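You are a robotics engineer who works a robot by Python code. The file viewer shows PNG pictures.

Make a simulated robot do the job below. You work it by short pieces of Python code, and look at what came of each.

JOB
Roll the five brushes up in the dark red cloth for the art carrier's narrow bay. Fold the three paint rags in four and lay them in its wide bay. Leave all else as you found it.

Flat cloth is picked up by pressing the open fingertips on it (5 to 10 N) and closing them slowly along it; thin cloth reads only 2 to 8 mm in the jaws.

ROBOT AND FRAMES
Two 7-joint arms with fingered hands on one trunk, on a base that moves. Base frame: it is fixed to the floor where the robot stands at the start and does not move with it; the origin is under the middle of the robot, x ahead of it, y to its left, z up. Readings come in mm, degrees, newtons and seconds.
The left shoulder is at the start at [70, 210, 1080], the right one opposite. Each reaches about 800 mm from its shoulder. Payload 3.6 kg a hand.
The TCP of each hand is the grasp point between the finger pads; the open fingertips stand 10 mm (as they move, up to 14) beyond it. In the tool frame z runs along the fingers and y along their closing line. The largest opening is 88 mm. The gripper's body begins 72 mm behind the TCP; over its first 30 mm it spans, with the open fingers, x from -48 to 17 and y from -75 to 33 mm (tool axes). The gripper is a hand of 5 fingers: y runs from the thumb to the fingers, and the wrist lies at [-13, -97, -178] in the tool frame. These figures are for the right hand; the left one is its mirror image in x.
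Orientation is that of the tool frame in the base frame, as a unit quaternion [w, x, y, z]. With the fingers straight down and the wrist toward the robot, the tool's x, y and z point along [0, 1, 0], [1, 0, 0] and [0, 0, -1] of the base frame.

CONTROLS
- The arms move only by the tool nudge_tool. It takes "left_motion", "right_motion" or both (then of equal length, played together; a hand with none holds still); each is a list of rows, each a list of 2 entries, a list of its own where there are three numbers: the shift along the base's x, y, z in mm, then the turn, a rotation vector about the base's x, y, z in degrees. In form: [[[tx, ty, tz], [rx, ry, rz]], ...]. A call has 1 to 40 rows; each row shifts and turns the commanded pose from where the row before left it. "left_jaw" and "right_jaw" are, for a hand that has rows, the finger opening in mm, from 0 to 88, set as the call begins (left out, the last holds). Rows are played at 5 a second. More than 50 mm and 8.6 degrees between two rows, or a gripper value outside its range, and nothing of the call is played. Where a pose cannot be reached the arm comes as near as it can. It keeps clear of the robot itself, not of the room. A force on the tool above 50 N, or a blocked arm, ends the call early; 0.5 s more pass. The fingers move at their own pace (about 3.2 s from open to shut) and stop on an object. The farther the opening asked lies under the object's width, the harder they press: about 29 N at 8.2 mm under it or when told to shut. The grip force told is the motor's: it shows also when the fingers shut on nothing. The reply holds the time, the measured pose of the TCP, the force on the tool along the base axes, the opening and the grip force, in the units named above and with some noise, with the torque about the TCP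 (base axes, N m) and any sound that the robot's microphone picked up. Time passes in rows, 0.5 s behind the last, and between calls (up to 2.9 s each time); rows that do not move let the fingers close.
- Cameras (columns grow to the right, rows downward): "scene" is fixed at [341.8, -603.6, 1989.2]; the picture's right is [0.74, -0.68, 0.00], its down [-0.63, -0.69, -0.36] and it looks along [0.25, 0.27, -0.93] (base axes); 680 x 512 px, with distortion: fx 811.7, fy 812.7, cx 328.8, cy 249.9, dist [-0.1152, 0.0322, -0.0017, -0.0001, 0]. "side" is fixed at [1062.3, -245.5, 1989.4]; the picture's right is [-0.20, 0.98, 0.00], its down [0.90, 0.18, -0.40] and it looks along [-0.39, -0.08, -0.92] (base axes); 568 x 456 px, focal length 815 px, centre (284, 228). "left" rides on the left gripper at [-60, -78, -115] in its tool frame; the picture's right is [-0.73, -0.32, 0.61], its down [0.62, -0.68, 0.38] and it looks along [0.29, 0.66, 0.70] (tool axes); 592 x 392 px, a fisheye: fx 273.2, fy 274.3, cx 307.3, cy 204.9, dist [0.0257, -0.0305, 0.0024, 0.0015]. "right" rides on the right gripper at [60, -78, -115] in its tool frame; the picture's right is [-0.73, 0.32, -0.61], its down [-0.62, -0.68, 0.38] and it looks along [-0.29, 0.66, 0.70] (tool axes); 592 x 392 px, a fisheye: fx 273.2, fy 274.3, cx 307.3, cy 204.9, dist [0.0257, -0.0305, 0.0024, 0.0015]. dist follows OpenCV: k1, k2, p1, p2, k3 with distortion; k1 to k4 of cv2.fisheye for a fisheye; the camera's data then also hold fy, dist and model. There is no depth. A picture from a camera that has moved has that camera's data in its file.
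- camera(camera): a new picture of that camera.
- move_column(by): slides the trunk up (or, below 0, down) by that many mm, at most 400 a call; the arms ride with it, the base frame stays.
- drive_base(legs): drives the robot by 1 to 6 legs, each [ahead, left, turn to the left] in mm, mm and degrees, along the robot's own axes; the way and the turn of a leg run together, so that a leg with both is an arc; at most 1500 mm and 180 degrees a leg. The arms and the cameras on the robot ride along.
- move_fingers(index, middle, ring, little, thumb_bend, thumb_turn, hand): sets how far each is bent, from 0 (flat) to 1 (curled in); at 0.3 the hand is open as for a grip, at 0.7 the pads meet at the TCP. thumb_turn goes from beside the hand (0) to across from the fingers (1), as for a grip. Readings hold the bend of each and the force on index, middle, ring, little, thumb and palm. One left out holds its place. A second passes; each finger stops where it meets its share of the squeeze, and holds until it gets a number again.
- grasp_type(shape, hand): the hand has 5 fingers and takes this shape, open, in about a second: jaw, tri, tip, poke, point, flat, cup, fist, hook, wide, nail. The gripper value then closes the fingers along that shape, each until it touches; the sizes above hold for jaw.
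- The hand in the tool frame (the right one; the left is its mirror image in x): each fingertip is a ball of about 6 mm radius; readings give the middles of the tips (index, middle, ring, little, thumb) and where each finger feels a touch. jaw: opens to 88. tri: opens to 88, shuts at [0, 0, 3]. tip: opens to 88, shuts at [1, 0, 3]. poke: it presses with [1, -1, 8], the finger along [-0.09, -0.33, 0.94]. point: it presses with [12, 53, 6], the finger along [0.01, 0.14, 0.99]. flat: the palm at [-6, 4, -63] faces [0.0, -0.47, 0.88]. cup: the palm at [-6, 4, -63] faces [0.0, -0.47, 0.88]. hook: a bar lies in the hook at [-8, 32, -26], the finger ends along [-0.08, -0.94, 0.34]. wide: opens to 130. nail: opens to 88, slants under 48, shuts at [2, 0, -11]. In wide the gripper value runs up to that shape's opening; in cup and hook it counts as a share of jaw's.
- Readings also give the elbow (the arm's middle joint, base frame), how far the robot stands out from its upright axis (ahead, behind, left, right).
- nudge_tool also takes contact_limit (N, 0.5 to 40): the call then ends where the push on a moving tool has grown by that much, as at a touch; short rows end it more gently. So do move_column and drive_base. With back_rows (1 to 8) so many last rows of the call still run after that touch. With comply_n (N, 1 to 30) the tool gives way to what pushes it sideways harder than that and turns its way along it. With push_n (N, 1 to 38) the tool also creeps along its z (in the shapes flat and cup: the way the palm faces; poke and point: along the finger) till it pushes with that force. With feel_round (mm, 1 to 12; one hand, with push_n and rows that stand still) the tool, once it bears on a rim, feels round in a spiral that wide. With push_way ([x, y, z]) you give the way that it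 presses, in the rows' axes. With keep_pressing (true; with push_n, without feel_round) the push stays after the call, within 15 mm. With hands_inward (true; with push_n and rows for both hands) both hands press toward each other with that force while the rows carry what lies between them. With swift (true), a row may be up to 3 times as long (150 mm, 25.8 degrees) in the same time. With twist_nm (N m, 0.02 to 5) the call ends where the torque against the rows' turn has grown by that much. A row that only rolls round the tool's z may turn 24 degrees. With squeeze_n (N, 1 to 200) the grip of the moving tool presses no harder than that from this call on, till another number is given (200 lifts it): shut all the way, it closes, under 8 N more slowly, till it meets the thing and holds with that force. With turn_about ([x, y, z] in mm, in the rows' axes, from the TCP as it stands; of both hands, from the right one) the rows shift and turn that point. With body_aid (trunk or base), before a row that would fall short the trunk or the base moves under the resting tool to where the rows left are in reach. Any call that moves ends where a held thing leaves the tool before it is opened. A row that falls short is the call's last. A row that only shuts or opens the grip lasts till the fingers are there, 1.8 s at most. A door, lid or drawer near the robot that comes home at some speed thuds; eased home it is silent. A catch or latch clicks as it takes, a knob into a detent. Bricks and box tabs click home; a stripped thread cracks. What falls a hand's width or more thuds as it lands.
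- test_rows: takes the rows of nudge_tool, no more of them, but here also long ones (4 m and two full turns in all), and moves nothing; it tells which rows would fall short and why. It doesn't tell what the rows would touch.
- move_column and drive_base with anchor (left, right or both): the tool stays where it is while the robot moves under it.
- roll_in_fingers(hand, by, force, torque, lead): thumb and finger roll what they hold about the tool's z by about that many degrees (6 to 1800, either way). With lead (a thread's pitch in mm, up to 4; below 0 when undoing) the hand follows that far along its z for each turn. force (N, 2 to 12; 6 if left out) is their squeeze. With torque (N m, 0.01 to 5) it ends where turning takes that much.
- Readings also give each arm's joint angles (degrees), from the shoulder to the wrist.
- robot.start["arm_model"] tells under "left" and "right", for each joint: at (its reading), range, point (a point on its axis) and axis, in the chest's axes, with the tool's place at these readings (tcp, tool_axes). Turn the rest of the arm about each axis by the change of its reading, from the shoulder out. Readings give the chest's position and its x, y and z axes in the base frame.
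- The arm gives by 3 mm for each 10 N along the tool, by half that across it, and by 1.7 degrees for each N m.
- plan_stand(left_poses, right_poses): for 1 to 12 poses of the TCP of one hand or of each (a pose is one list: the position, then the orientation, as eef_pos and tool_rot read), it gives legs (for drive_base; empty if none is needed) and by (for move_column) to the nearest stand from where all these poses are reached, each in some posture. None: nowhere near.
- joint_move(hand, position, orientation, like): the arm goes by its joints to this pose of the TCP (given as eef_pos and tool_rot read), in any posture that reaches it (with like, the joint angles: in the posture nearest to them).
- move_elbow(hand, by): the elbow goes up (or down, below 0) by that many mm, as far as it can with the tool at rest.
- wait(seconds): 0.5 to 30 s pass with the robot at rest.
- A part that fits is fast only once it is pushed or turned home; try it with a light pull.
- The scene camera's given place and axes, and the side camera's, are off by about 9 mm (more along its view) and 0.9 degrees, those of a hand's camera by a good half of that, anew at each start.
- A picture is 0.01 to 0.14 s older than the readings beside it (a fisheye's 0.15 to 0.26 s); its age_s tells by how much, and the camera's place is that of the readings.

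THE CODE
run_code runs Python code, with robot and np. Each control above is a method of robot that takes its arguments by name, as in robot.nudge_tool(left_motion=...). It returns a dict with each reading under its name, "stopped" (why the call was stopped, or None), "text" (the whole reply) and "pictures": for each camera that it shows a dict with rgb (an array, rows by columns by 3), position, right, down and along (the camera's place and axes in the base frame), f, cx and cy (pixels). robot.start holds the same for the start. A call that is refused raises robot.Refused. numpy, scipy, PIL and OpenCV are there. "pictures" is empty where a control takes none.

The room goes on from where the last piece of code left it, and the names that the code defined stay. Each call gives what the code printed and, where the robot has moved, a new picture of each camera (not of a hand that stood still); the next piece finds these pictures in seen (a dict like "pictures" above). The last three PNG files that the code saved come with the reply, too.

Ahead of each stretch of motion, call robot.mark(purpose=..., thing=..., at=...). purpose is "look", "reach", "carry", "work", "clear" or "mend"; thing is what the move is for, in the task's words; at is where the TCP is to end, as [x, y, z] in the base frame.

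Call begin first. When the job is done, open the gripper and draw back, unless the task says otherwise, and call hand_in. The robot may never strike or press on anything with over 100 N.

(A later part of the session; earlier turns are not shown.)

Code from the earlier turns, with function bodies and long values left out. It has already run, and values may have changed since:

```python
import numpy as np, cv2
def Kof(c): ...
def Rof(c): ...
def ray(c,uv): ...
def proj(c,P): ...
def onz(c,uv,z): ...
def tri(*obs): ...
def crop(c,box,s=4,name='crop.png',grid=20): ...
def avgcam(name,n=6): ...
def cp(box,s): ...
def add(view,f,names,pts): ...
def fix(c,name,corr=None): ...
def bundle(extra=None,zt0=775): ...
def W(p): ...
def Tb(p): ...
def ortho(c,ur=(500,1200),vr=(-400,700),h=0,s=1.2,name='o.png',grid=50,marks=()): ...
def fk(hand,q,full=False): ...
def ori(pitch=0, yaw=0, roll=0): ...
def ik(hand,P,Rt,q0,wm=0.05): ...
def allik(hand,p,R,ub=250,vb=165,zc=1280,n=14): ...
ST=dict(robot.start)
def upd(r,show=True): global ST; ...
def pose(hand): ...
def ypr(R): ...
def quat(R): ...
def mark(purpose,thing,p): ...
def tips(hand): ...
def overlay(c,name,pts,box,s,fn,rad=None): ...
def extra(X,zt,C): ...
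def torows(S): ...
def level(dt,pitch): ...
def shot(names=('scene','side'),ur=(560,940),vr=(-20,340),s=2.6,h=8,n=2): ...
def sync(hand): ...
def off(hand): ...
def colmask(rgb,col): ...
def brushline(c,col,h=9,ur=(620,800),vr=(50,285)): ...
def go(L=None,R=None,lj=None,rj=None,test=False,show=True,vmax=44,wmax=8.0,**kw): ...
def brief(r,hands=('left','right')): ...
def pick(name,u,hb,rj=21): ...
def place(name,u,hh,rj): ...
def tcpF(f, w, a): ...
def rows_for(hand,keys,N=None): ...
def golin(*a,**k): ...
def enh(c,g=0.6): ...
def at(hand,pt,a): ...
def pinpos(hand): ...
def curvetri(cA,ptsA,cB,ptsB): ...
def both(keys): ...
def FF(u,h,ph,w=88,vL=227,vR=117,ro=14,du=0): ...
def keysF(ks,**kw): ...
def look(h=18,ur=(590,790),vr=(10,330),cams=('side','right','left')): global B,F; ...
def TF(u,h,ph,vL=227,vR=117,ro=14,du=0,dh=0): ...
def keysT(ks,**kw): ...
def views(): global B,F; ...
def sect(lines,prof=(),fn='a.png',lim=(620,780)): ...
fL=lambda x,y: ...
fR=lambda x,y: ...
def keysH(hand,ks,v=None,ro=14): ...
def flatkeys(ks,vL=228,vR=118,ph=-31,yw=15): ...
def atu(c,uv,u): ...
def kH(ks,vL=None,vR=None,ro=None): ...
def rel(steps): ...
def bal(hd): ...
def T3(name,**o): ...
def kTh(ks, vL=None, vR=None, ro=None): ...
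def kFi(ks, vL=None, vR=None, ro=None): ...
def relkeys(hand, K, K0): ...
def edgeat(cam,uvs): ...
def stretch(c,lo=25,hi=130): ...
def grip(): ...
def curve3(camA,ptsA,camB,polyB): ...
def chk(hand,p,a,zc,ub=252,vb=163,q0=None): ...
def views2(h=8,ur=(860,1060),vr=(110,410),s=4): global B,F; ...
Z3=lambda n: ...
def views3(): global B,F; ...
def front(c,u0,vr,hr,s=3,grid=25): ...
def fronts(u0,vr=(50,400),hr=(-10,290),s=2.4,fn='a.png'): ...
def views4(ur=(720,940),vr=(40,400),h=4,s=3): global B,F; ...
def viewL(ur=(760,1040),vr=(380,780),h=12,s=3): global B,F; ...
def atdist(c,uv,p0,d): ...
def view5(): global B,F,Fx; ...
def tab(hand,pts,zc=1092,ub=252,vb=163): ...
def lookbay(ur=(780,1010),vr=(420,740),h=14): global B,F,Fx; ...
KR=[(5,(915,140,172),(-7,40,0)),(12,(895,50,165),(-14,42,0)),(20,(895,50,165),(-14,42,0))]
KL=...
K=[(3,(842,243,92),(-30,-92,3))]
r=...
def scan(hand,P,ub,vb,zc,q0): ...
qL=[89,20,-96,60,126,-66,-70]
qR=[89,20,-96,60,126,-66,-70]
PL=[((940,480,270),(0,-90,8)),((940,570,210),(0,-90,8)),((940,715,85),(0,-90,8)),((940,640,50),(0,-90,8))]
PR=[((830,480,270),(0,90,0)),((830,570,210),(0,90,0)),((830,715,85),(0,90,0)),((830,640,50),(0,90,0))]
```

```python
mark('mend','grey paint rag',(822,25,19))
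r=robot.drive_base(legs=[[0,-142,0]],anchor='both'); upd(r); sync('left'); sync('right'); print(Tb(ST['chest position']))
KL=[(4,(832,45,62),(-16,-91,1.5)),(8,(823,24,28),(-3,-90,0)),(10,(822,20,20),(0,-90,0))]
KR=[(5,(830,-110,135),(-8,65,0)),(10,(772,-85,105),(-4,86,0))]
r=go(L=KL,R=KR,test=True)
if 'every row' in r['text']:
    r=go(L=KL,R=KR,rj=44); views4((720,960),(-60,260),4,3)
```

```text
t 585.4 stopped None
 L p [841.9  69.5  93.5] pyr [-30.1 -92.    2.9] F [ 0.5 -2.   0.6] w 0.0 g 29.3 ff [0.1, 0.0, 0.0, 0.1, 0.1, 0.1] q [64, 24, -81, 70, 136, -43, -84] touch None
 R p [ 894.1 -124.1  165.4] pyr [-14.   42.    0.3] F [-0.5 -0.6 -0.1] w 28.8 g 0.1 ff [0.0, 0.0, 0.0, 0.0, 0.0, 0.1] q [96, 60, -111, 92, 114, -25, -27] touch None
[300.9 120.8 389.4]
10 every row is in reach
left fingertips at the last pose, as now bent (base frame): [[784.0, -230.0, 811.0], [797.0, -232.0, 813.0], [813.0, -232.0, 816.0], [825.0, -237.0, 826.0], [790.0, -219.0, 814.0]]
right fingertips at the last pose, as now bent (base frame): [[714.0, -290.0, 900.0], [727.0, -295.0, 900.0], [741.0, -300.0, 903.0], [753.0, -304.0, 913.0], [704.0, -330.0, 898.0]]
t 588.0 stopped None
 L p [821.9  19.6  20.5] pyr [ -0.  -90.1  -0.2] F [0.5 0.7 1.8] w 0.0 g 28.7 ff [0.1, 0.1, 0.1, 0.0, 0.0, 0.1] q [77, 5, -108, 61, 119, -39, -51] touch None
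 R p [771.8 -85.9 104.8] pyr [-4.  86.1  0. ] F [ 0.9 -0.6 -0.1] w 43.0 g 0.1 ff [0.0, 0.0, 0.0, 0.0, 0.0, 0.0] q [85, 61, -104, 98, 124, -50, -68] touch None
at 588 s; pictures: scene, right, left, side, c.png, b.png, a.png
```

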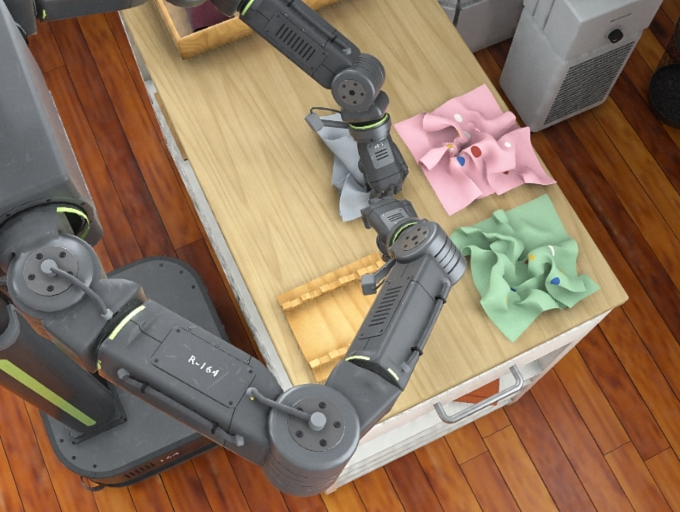

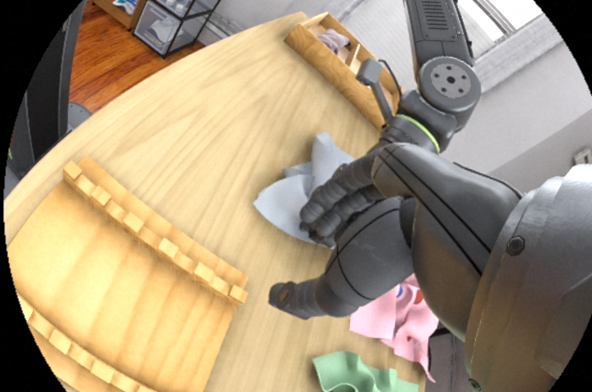

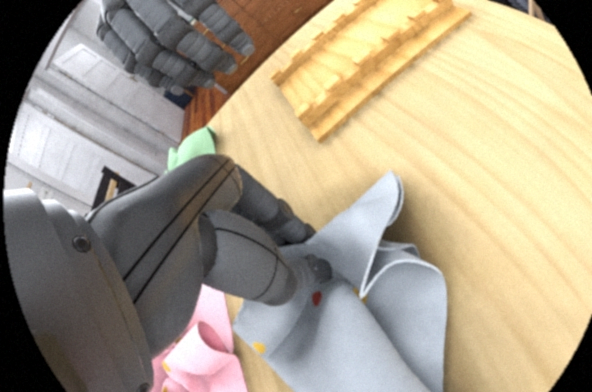

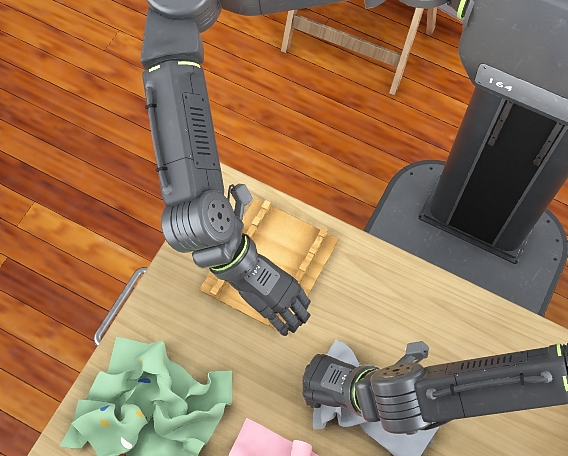

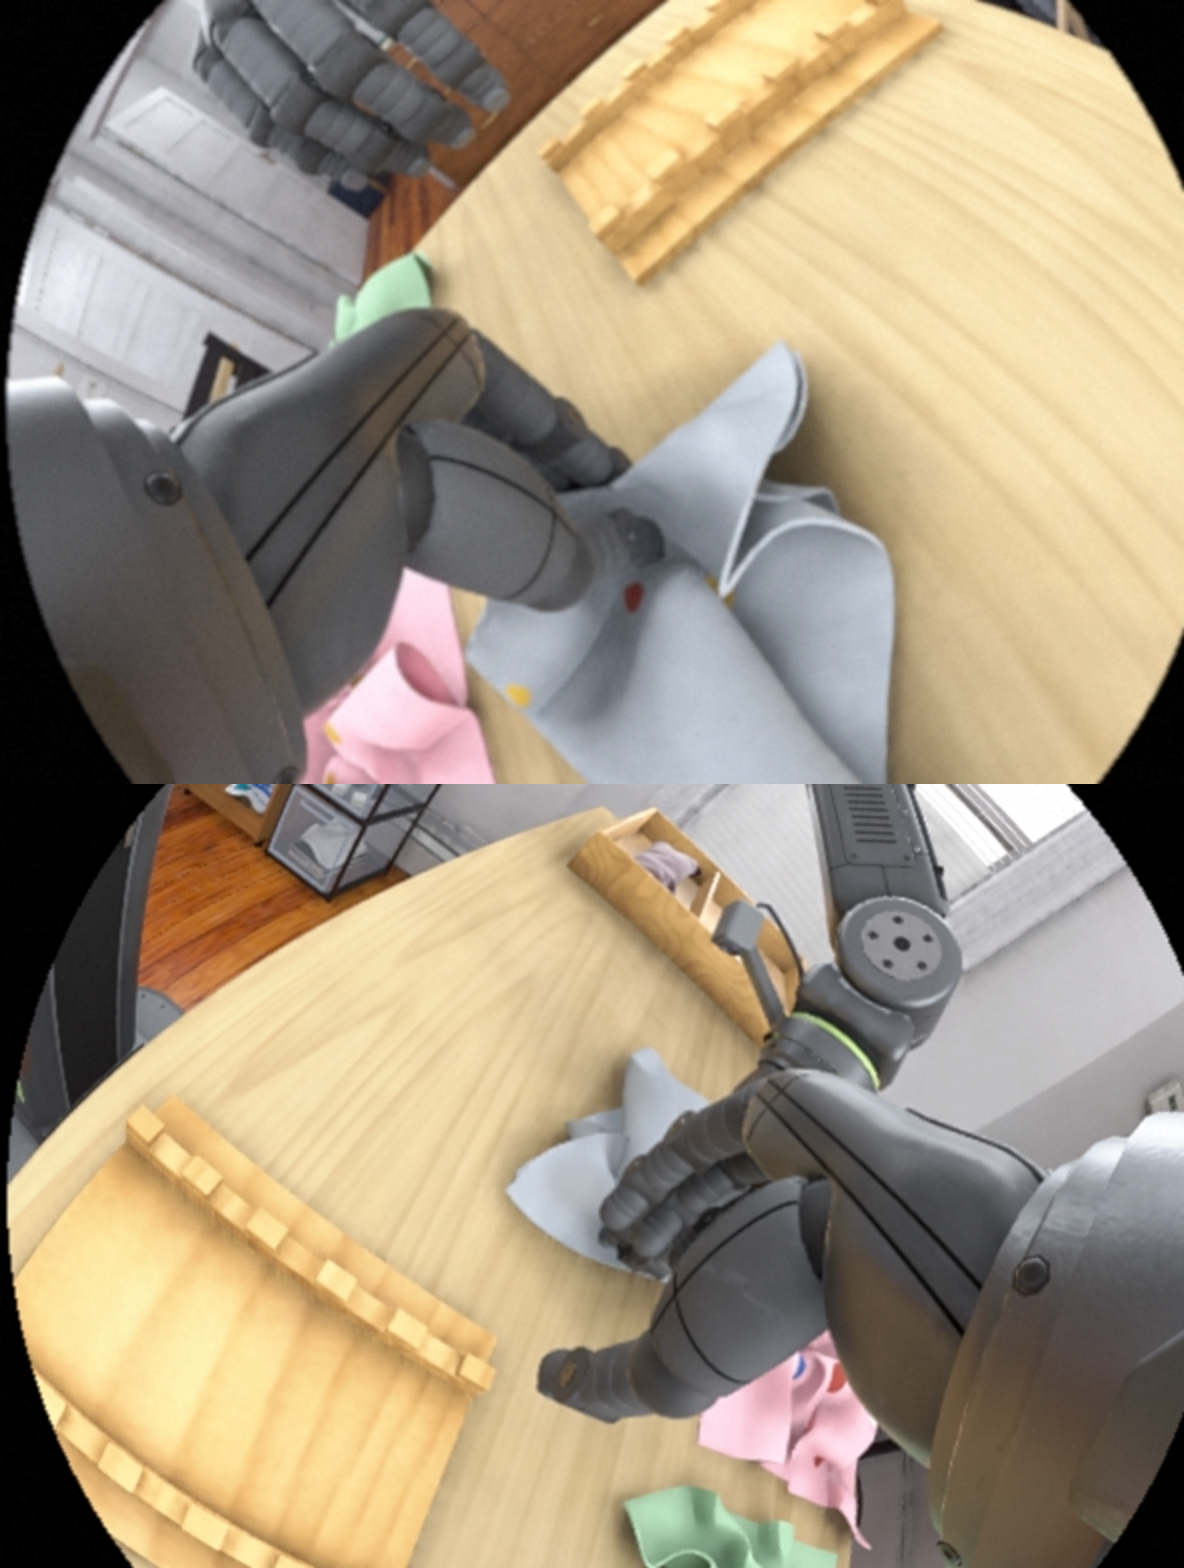

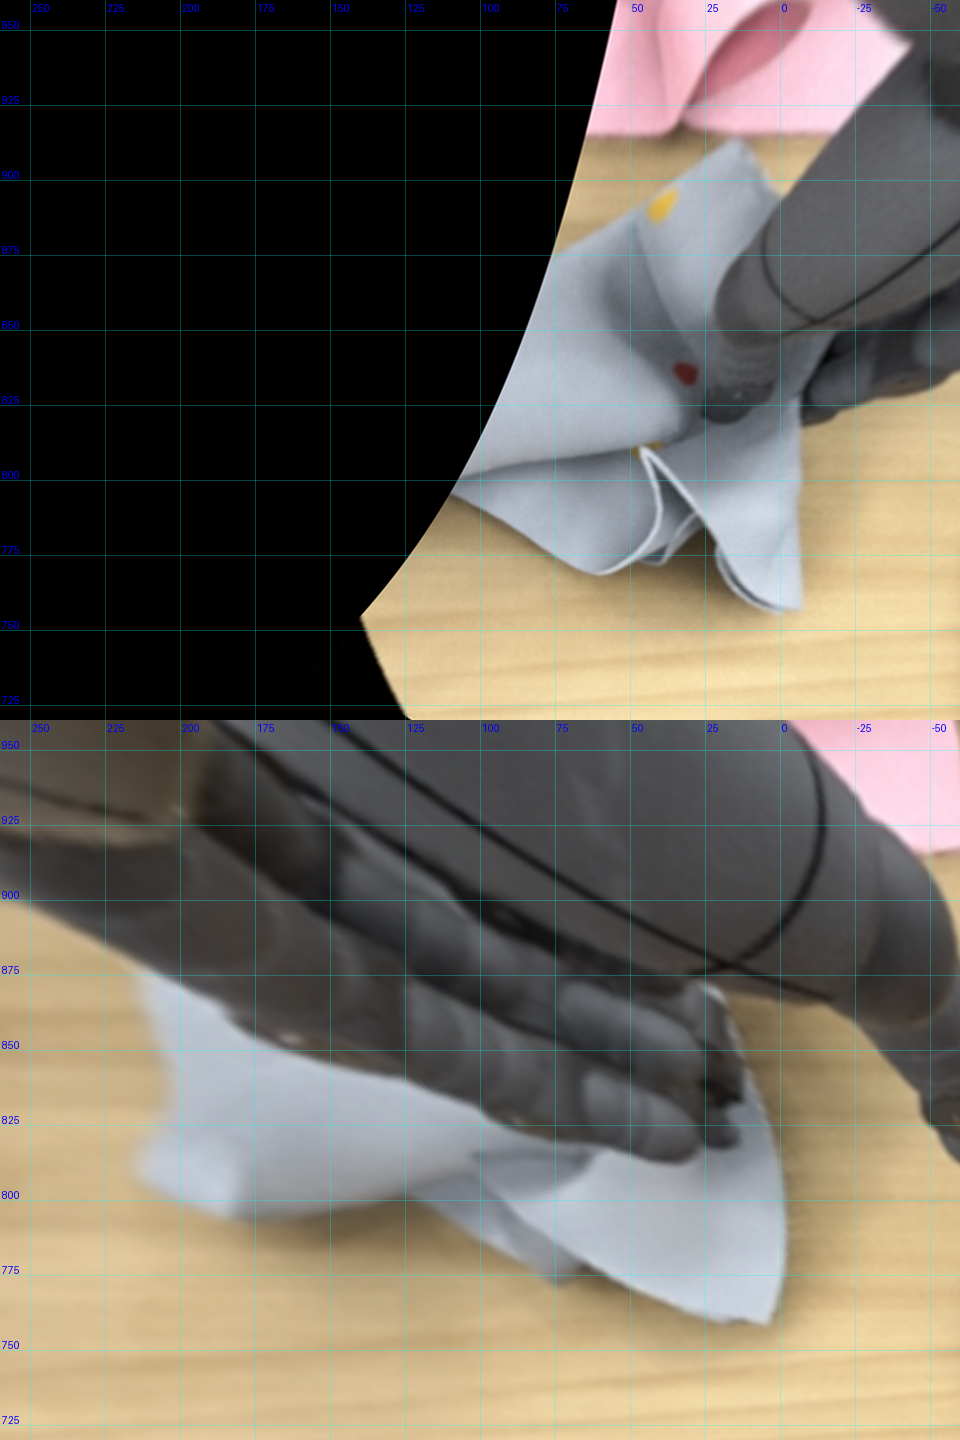

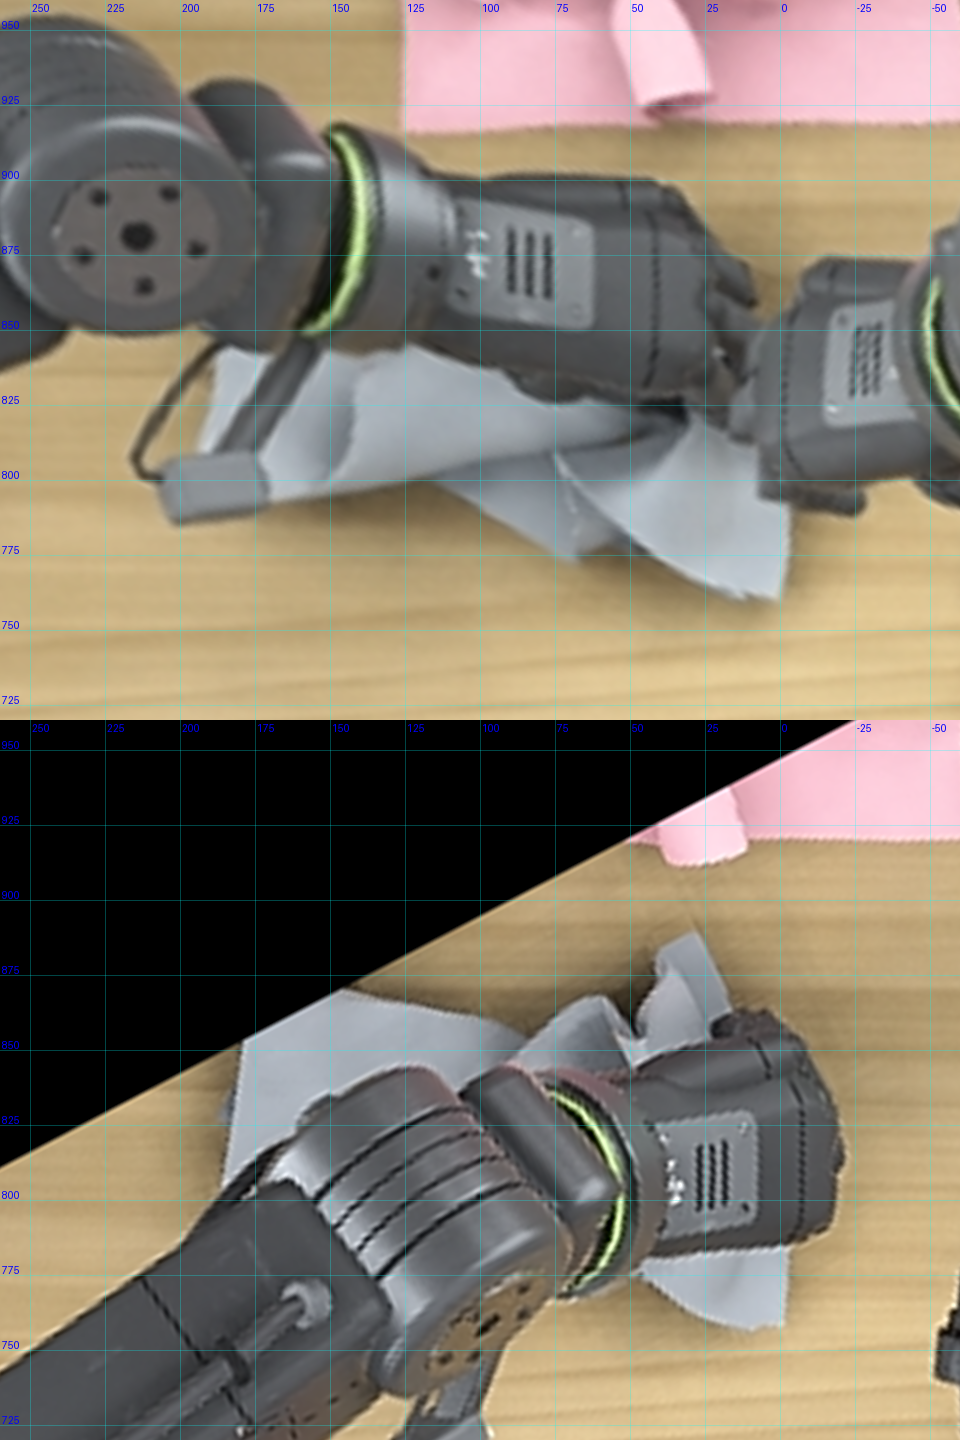

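```python
mark('mend','grey paint rag',(866,40,80))
KL=[(4,(822,20,21),(0,-90,0)),(8,(828,22,62),(0,-90,0)),(11,(866,40,80),(0,-90,0))]
r=golin(L=KL,test=True)
if 'every row' in r['text']:
    r=golin(L=KL,lj=50); views4((720,960),(-60,260),4,3)
```

```text
11 every row is in reach
left fingertips at the last pose, as now bent (base frame): [[832.0, -224.0, 871.0], [845.0, -226.0, 872.0], [862.0, -226.0, 875.0], [873.0, -231.0, 885.0], [839.0, -213.0, 873.0]]
t 591.5 stopped None
 L p [865.7  39.4  79.3] pyr [ -0.1 -90.2  -0.2] F [0.1 0.3 0.5] w 49.0 g 0.0 ff [0.0, 0.1, 0.0, 0.1, 0.0, 0.0] q [82, 5, -103, 54, 123, -49, -56] touch None
at 592 s; pictures: scene, left, side, c.png, b.png, a.png
```

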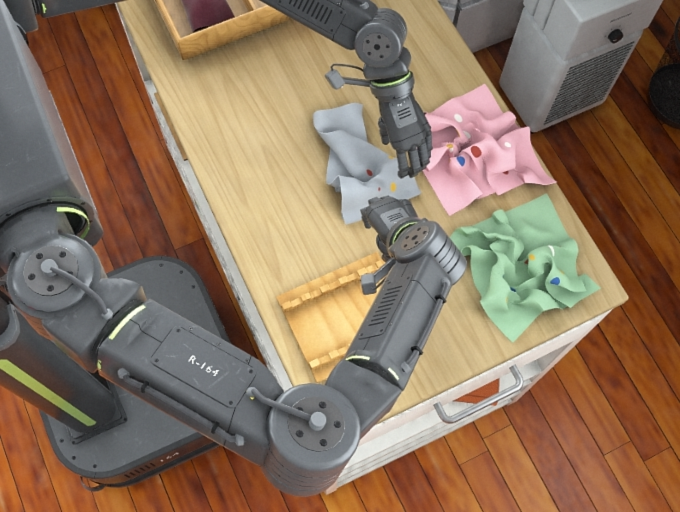

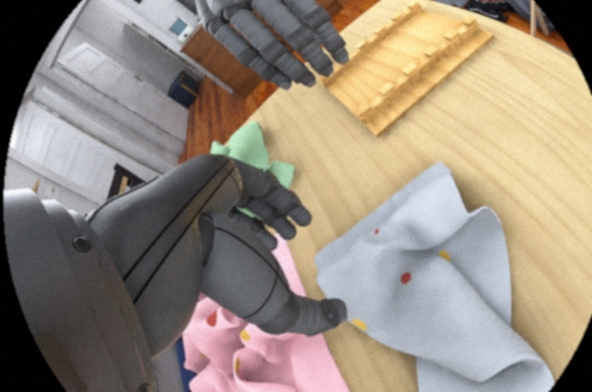

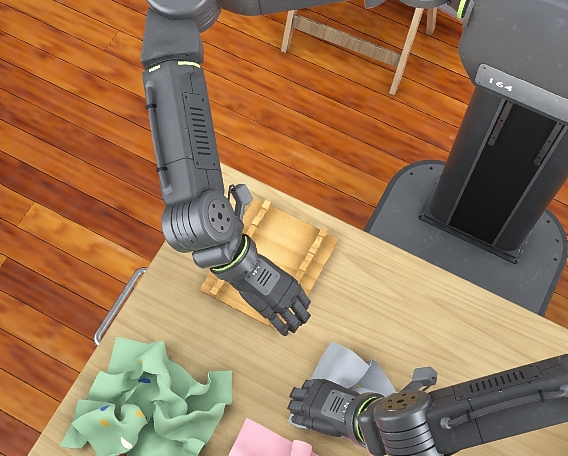

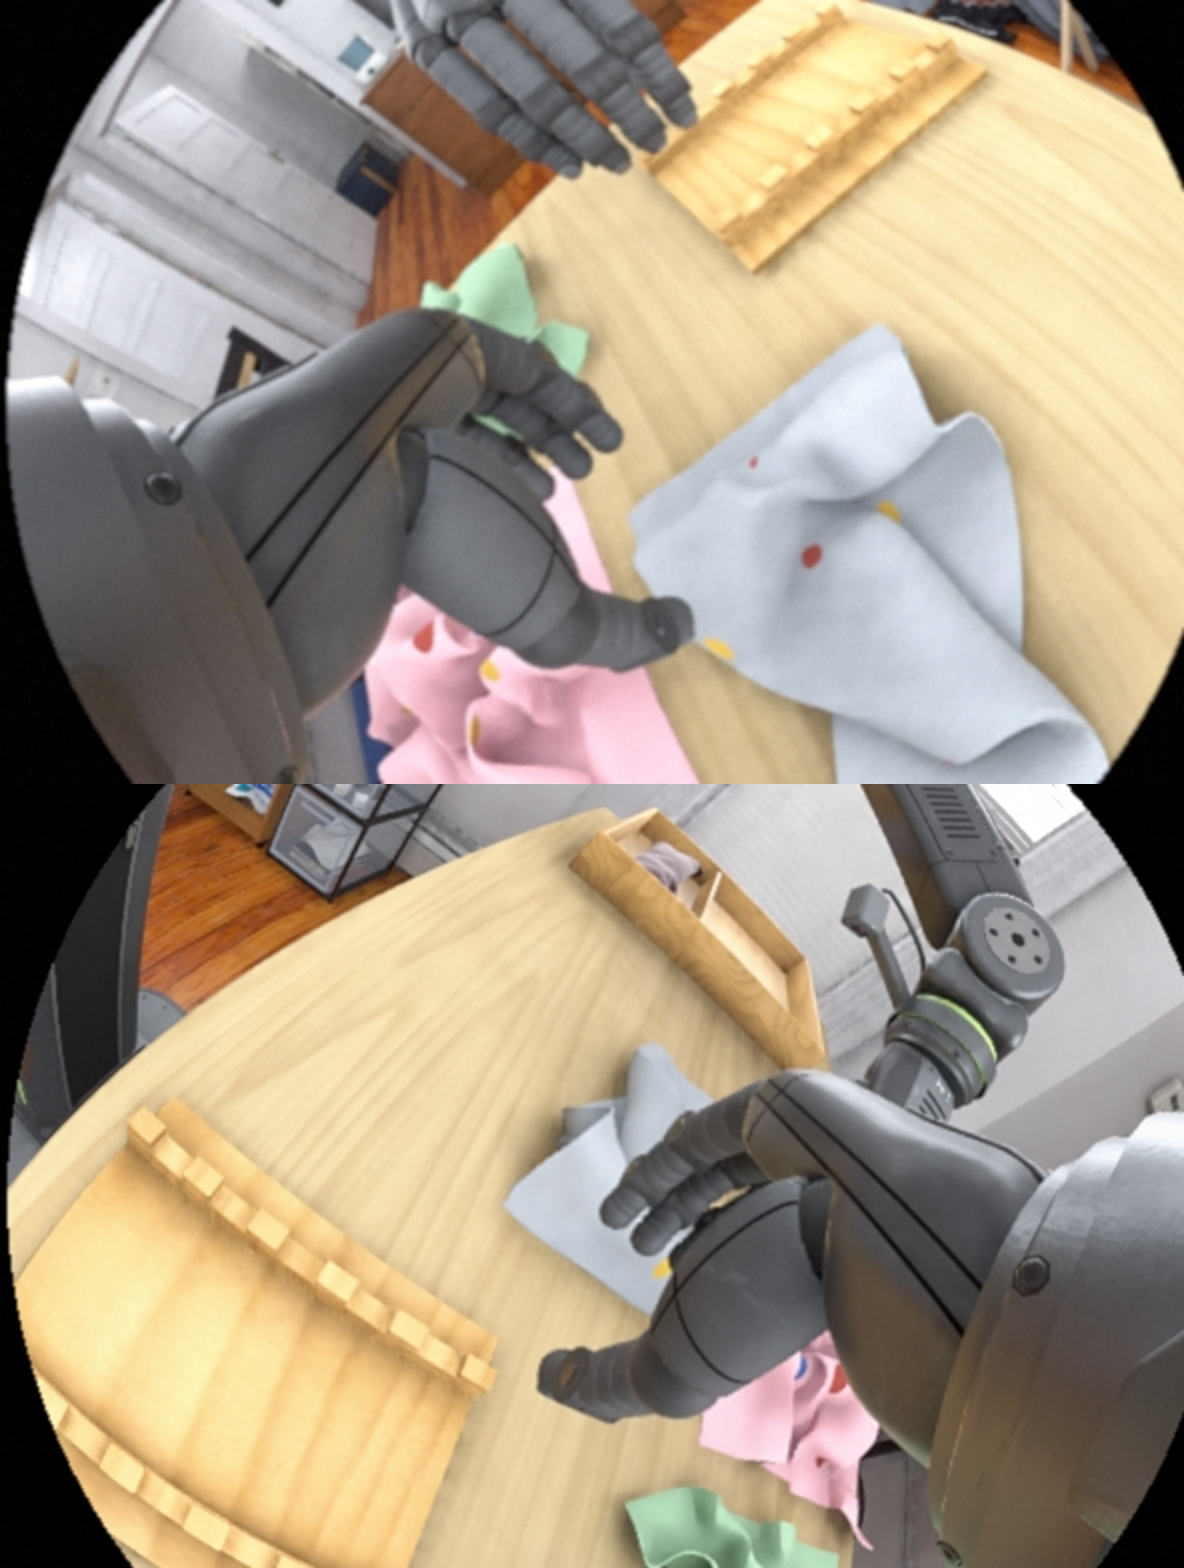

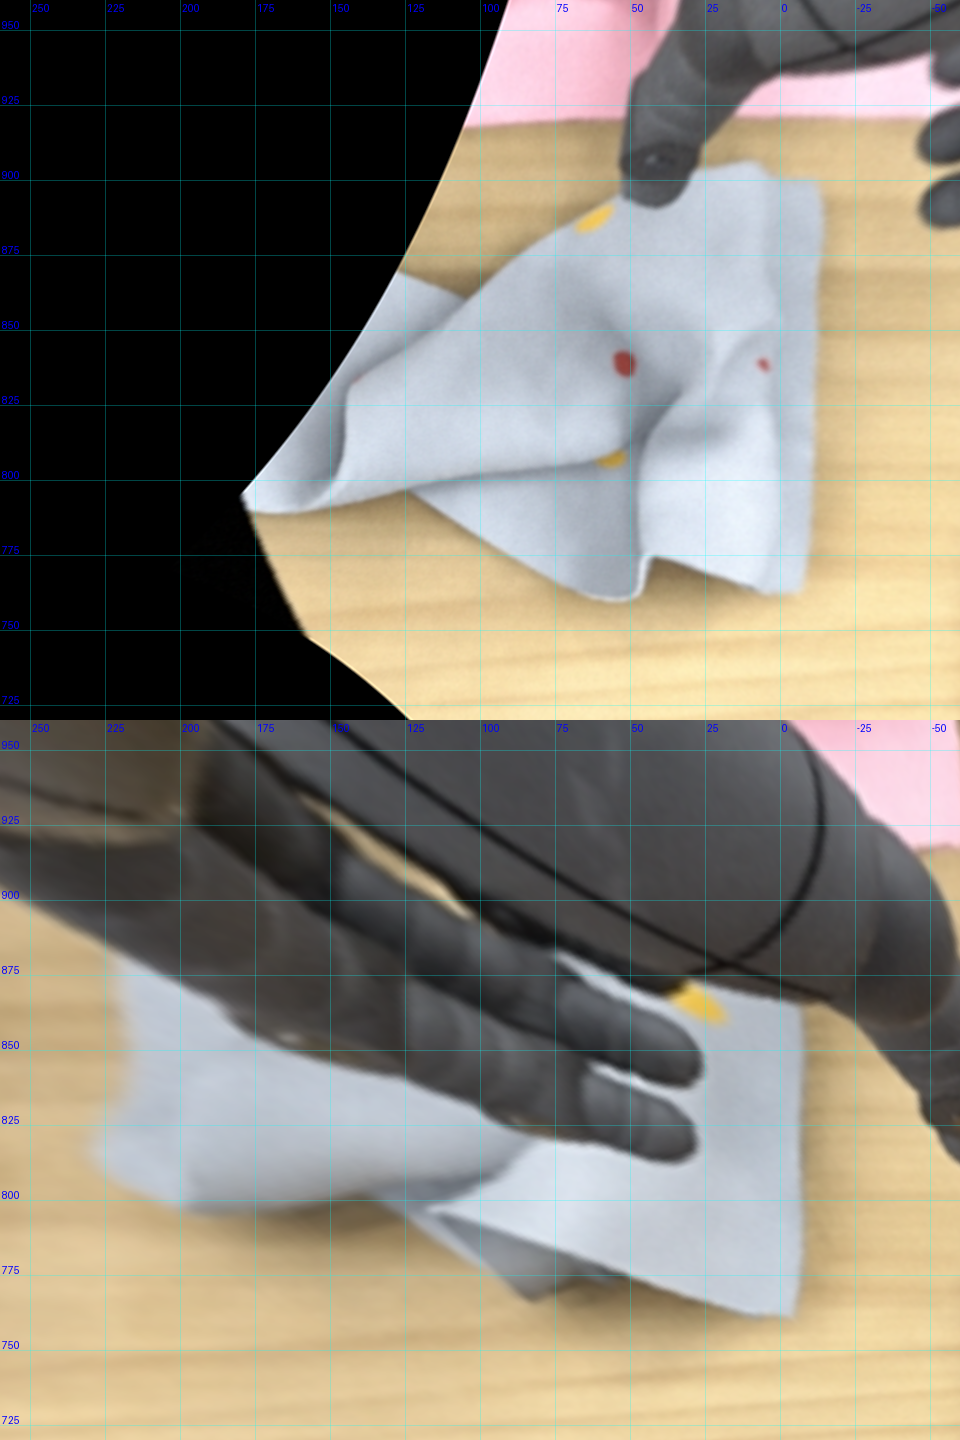

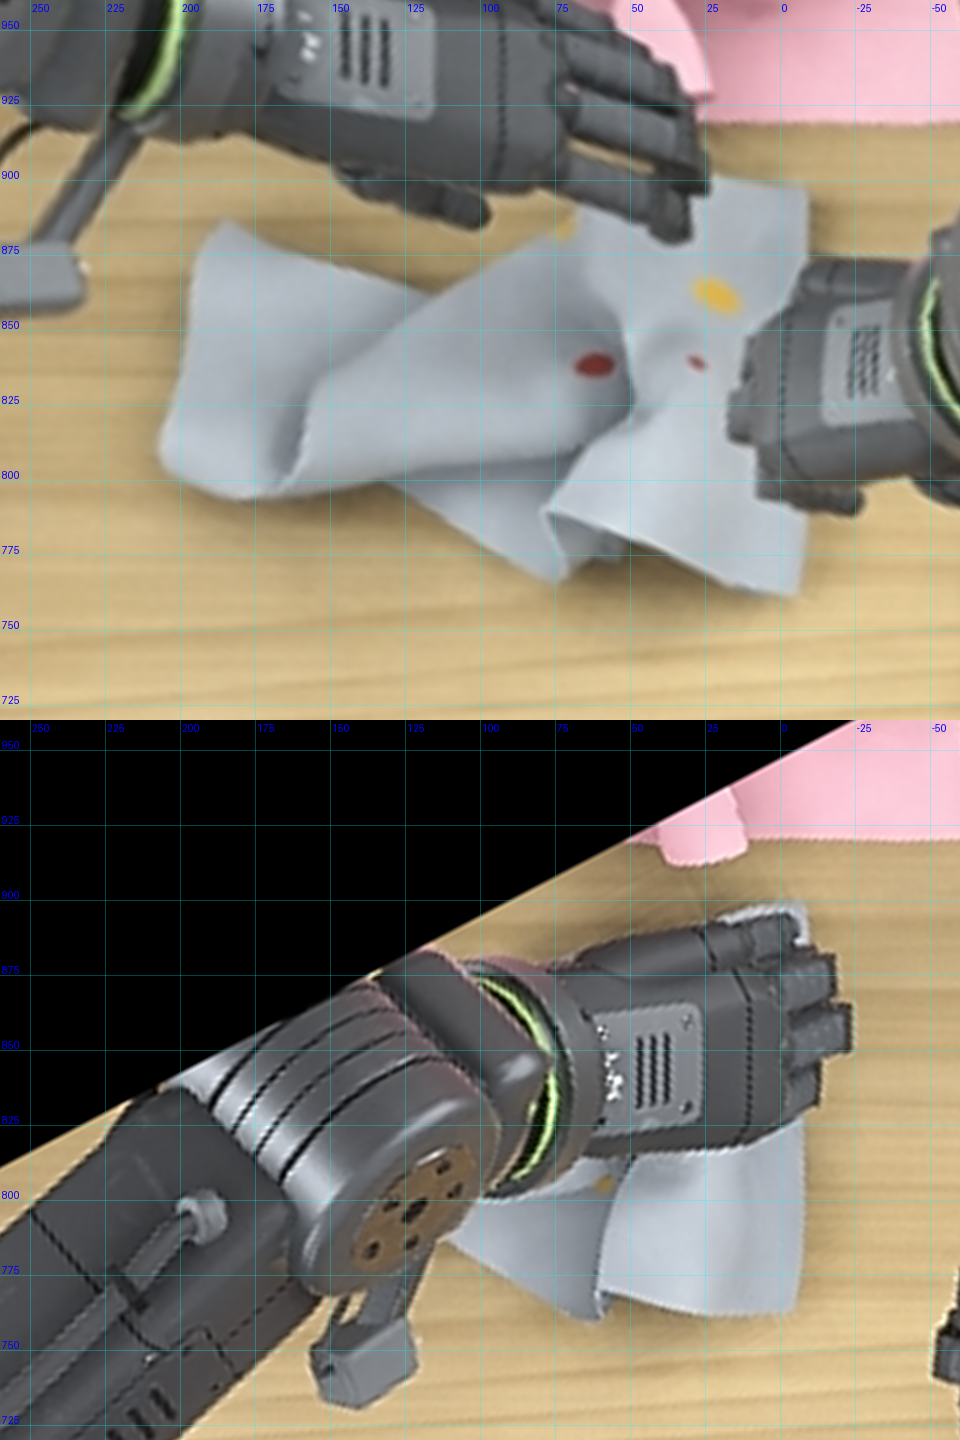

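```python
mark('mend','grey paint rag',(772,2,19))
KL=[(6,(879,26,55),(0,-90,0)),(12,(880,24,42),(0,-90,0))]
KR=[(3,(774,-20,92),(-2,89,0)),(6,(775,20,62),(0,90,0)),(8,(775,20,46),(0,90,0)),(12,(772,2,20),(0,90,0))]
r=go(L=KL,R=KR,test=True)
if 'every row' in r['text']:
    r=go(L=KL,R=KR,lj=52,rj=52); print(tips('left').round(), tips('right').round()); views4((720,960),(-80,240),4,3)
```

```text
12 every row is in reach
left fingertips at the last pose, as now bent (base frame): [[833.0, -267.0, 834.0], [846.0, -272.0, 834.0], [860.0, -276.0, 837.0], [871.0, -281.0, 847.0], [857.0, -209.0, 835.0]]
right fingertips at the last pose, as now bent (base frame): [[741.0, -199.0, 813.0], [754.0, -203.0, 813.0], [768.0, -208.0, 816.0], [781.0, -209.0, 826.0], [729.0, -255.0, 814.0]]
t 595.1 stopped None
 L p [880.   23.1  41.3] pyr [ -0.  -90.1  -0.1] F [ 0.8 -0.3  1.1] w 50.6 g 0.1 ff [0.0, 0.1, 0.0, 0.1, 0.1, 0.0] q [75, -4, -100, 35, 124, -52, -66] touch None
 R p [771.8   2.   20. ] pyr [ 0.  89.8  0. ] F [ 0.7 -0.3 -0.2] w 49.7 g 0.2 ff [0.0, 0.0, 0.0, 0.1, 0.0, 0.0] q [78, 44, -108, 92, 115, -39, -61] touch None
[[874.  -8.  39.]
 [889.  -9.  38.]
 [903.  -9.  42.]
 [916.  -9.  51.]
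 [881.  56.  40.]] [[767.  34.  17.]
 [781.  35.  17.]
 [795.  33.  20.]
 [808.  36.  30.]
 [771. -30.  18.]]
at 595 s; pictures: scene, right, left, side, c.png, b.png, a.png
```

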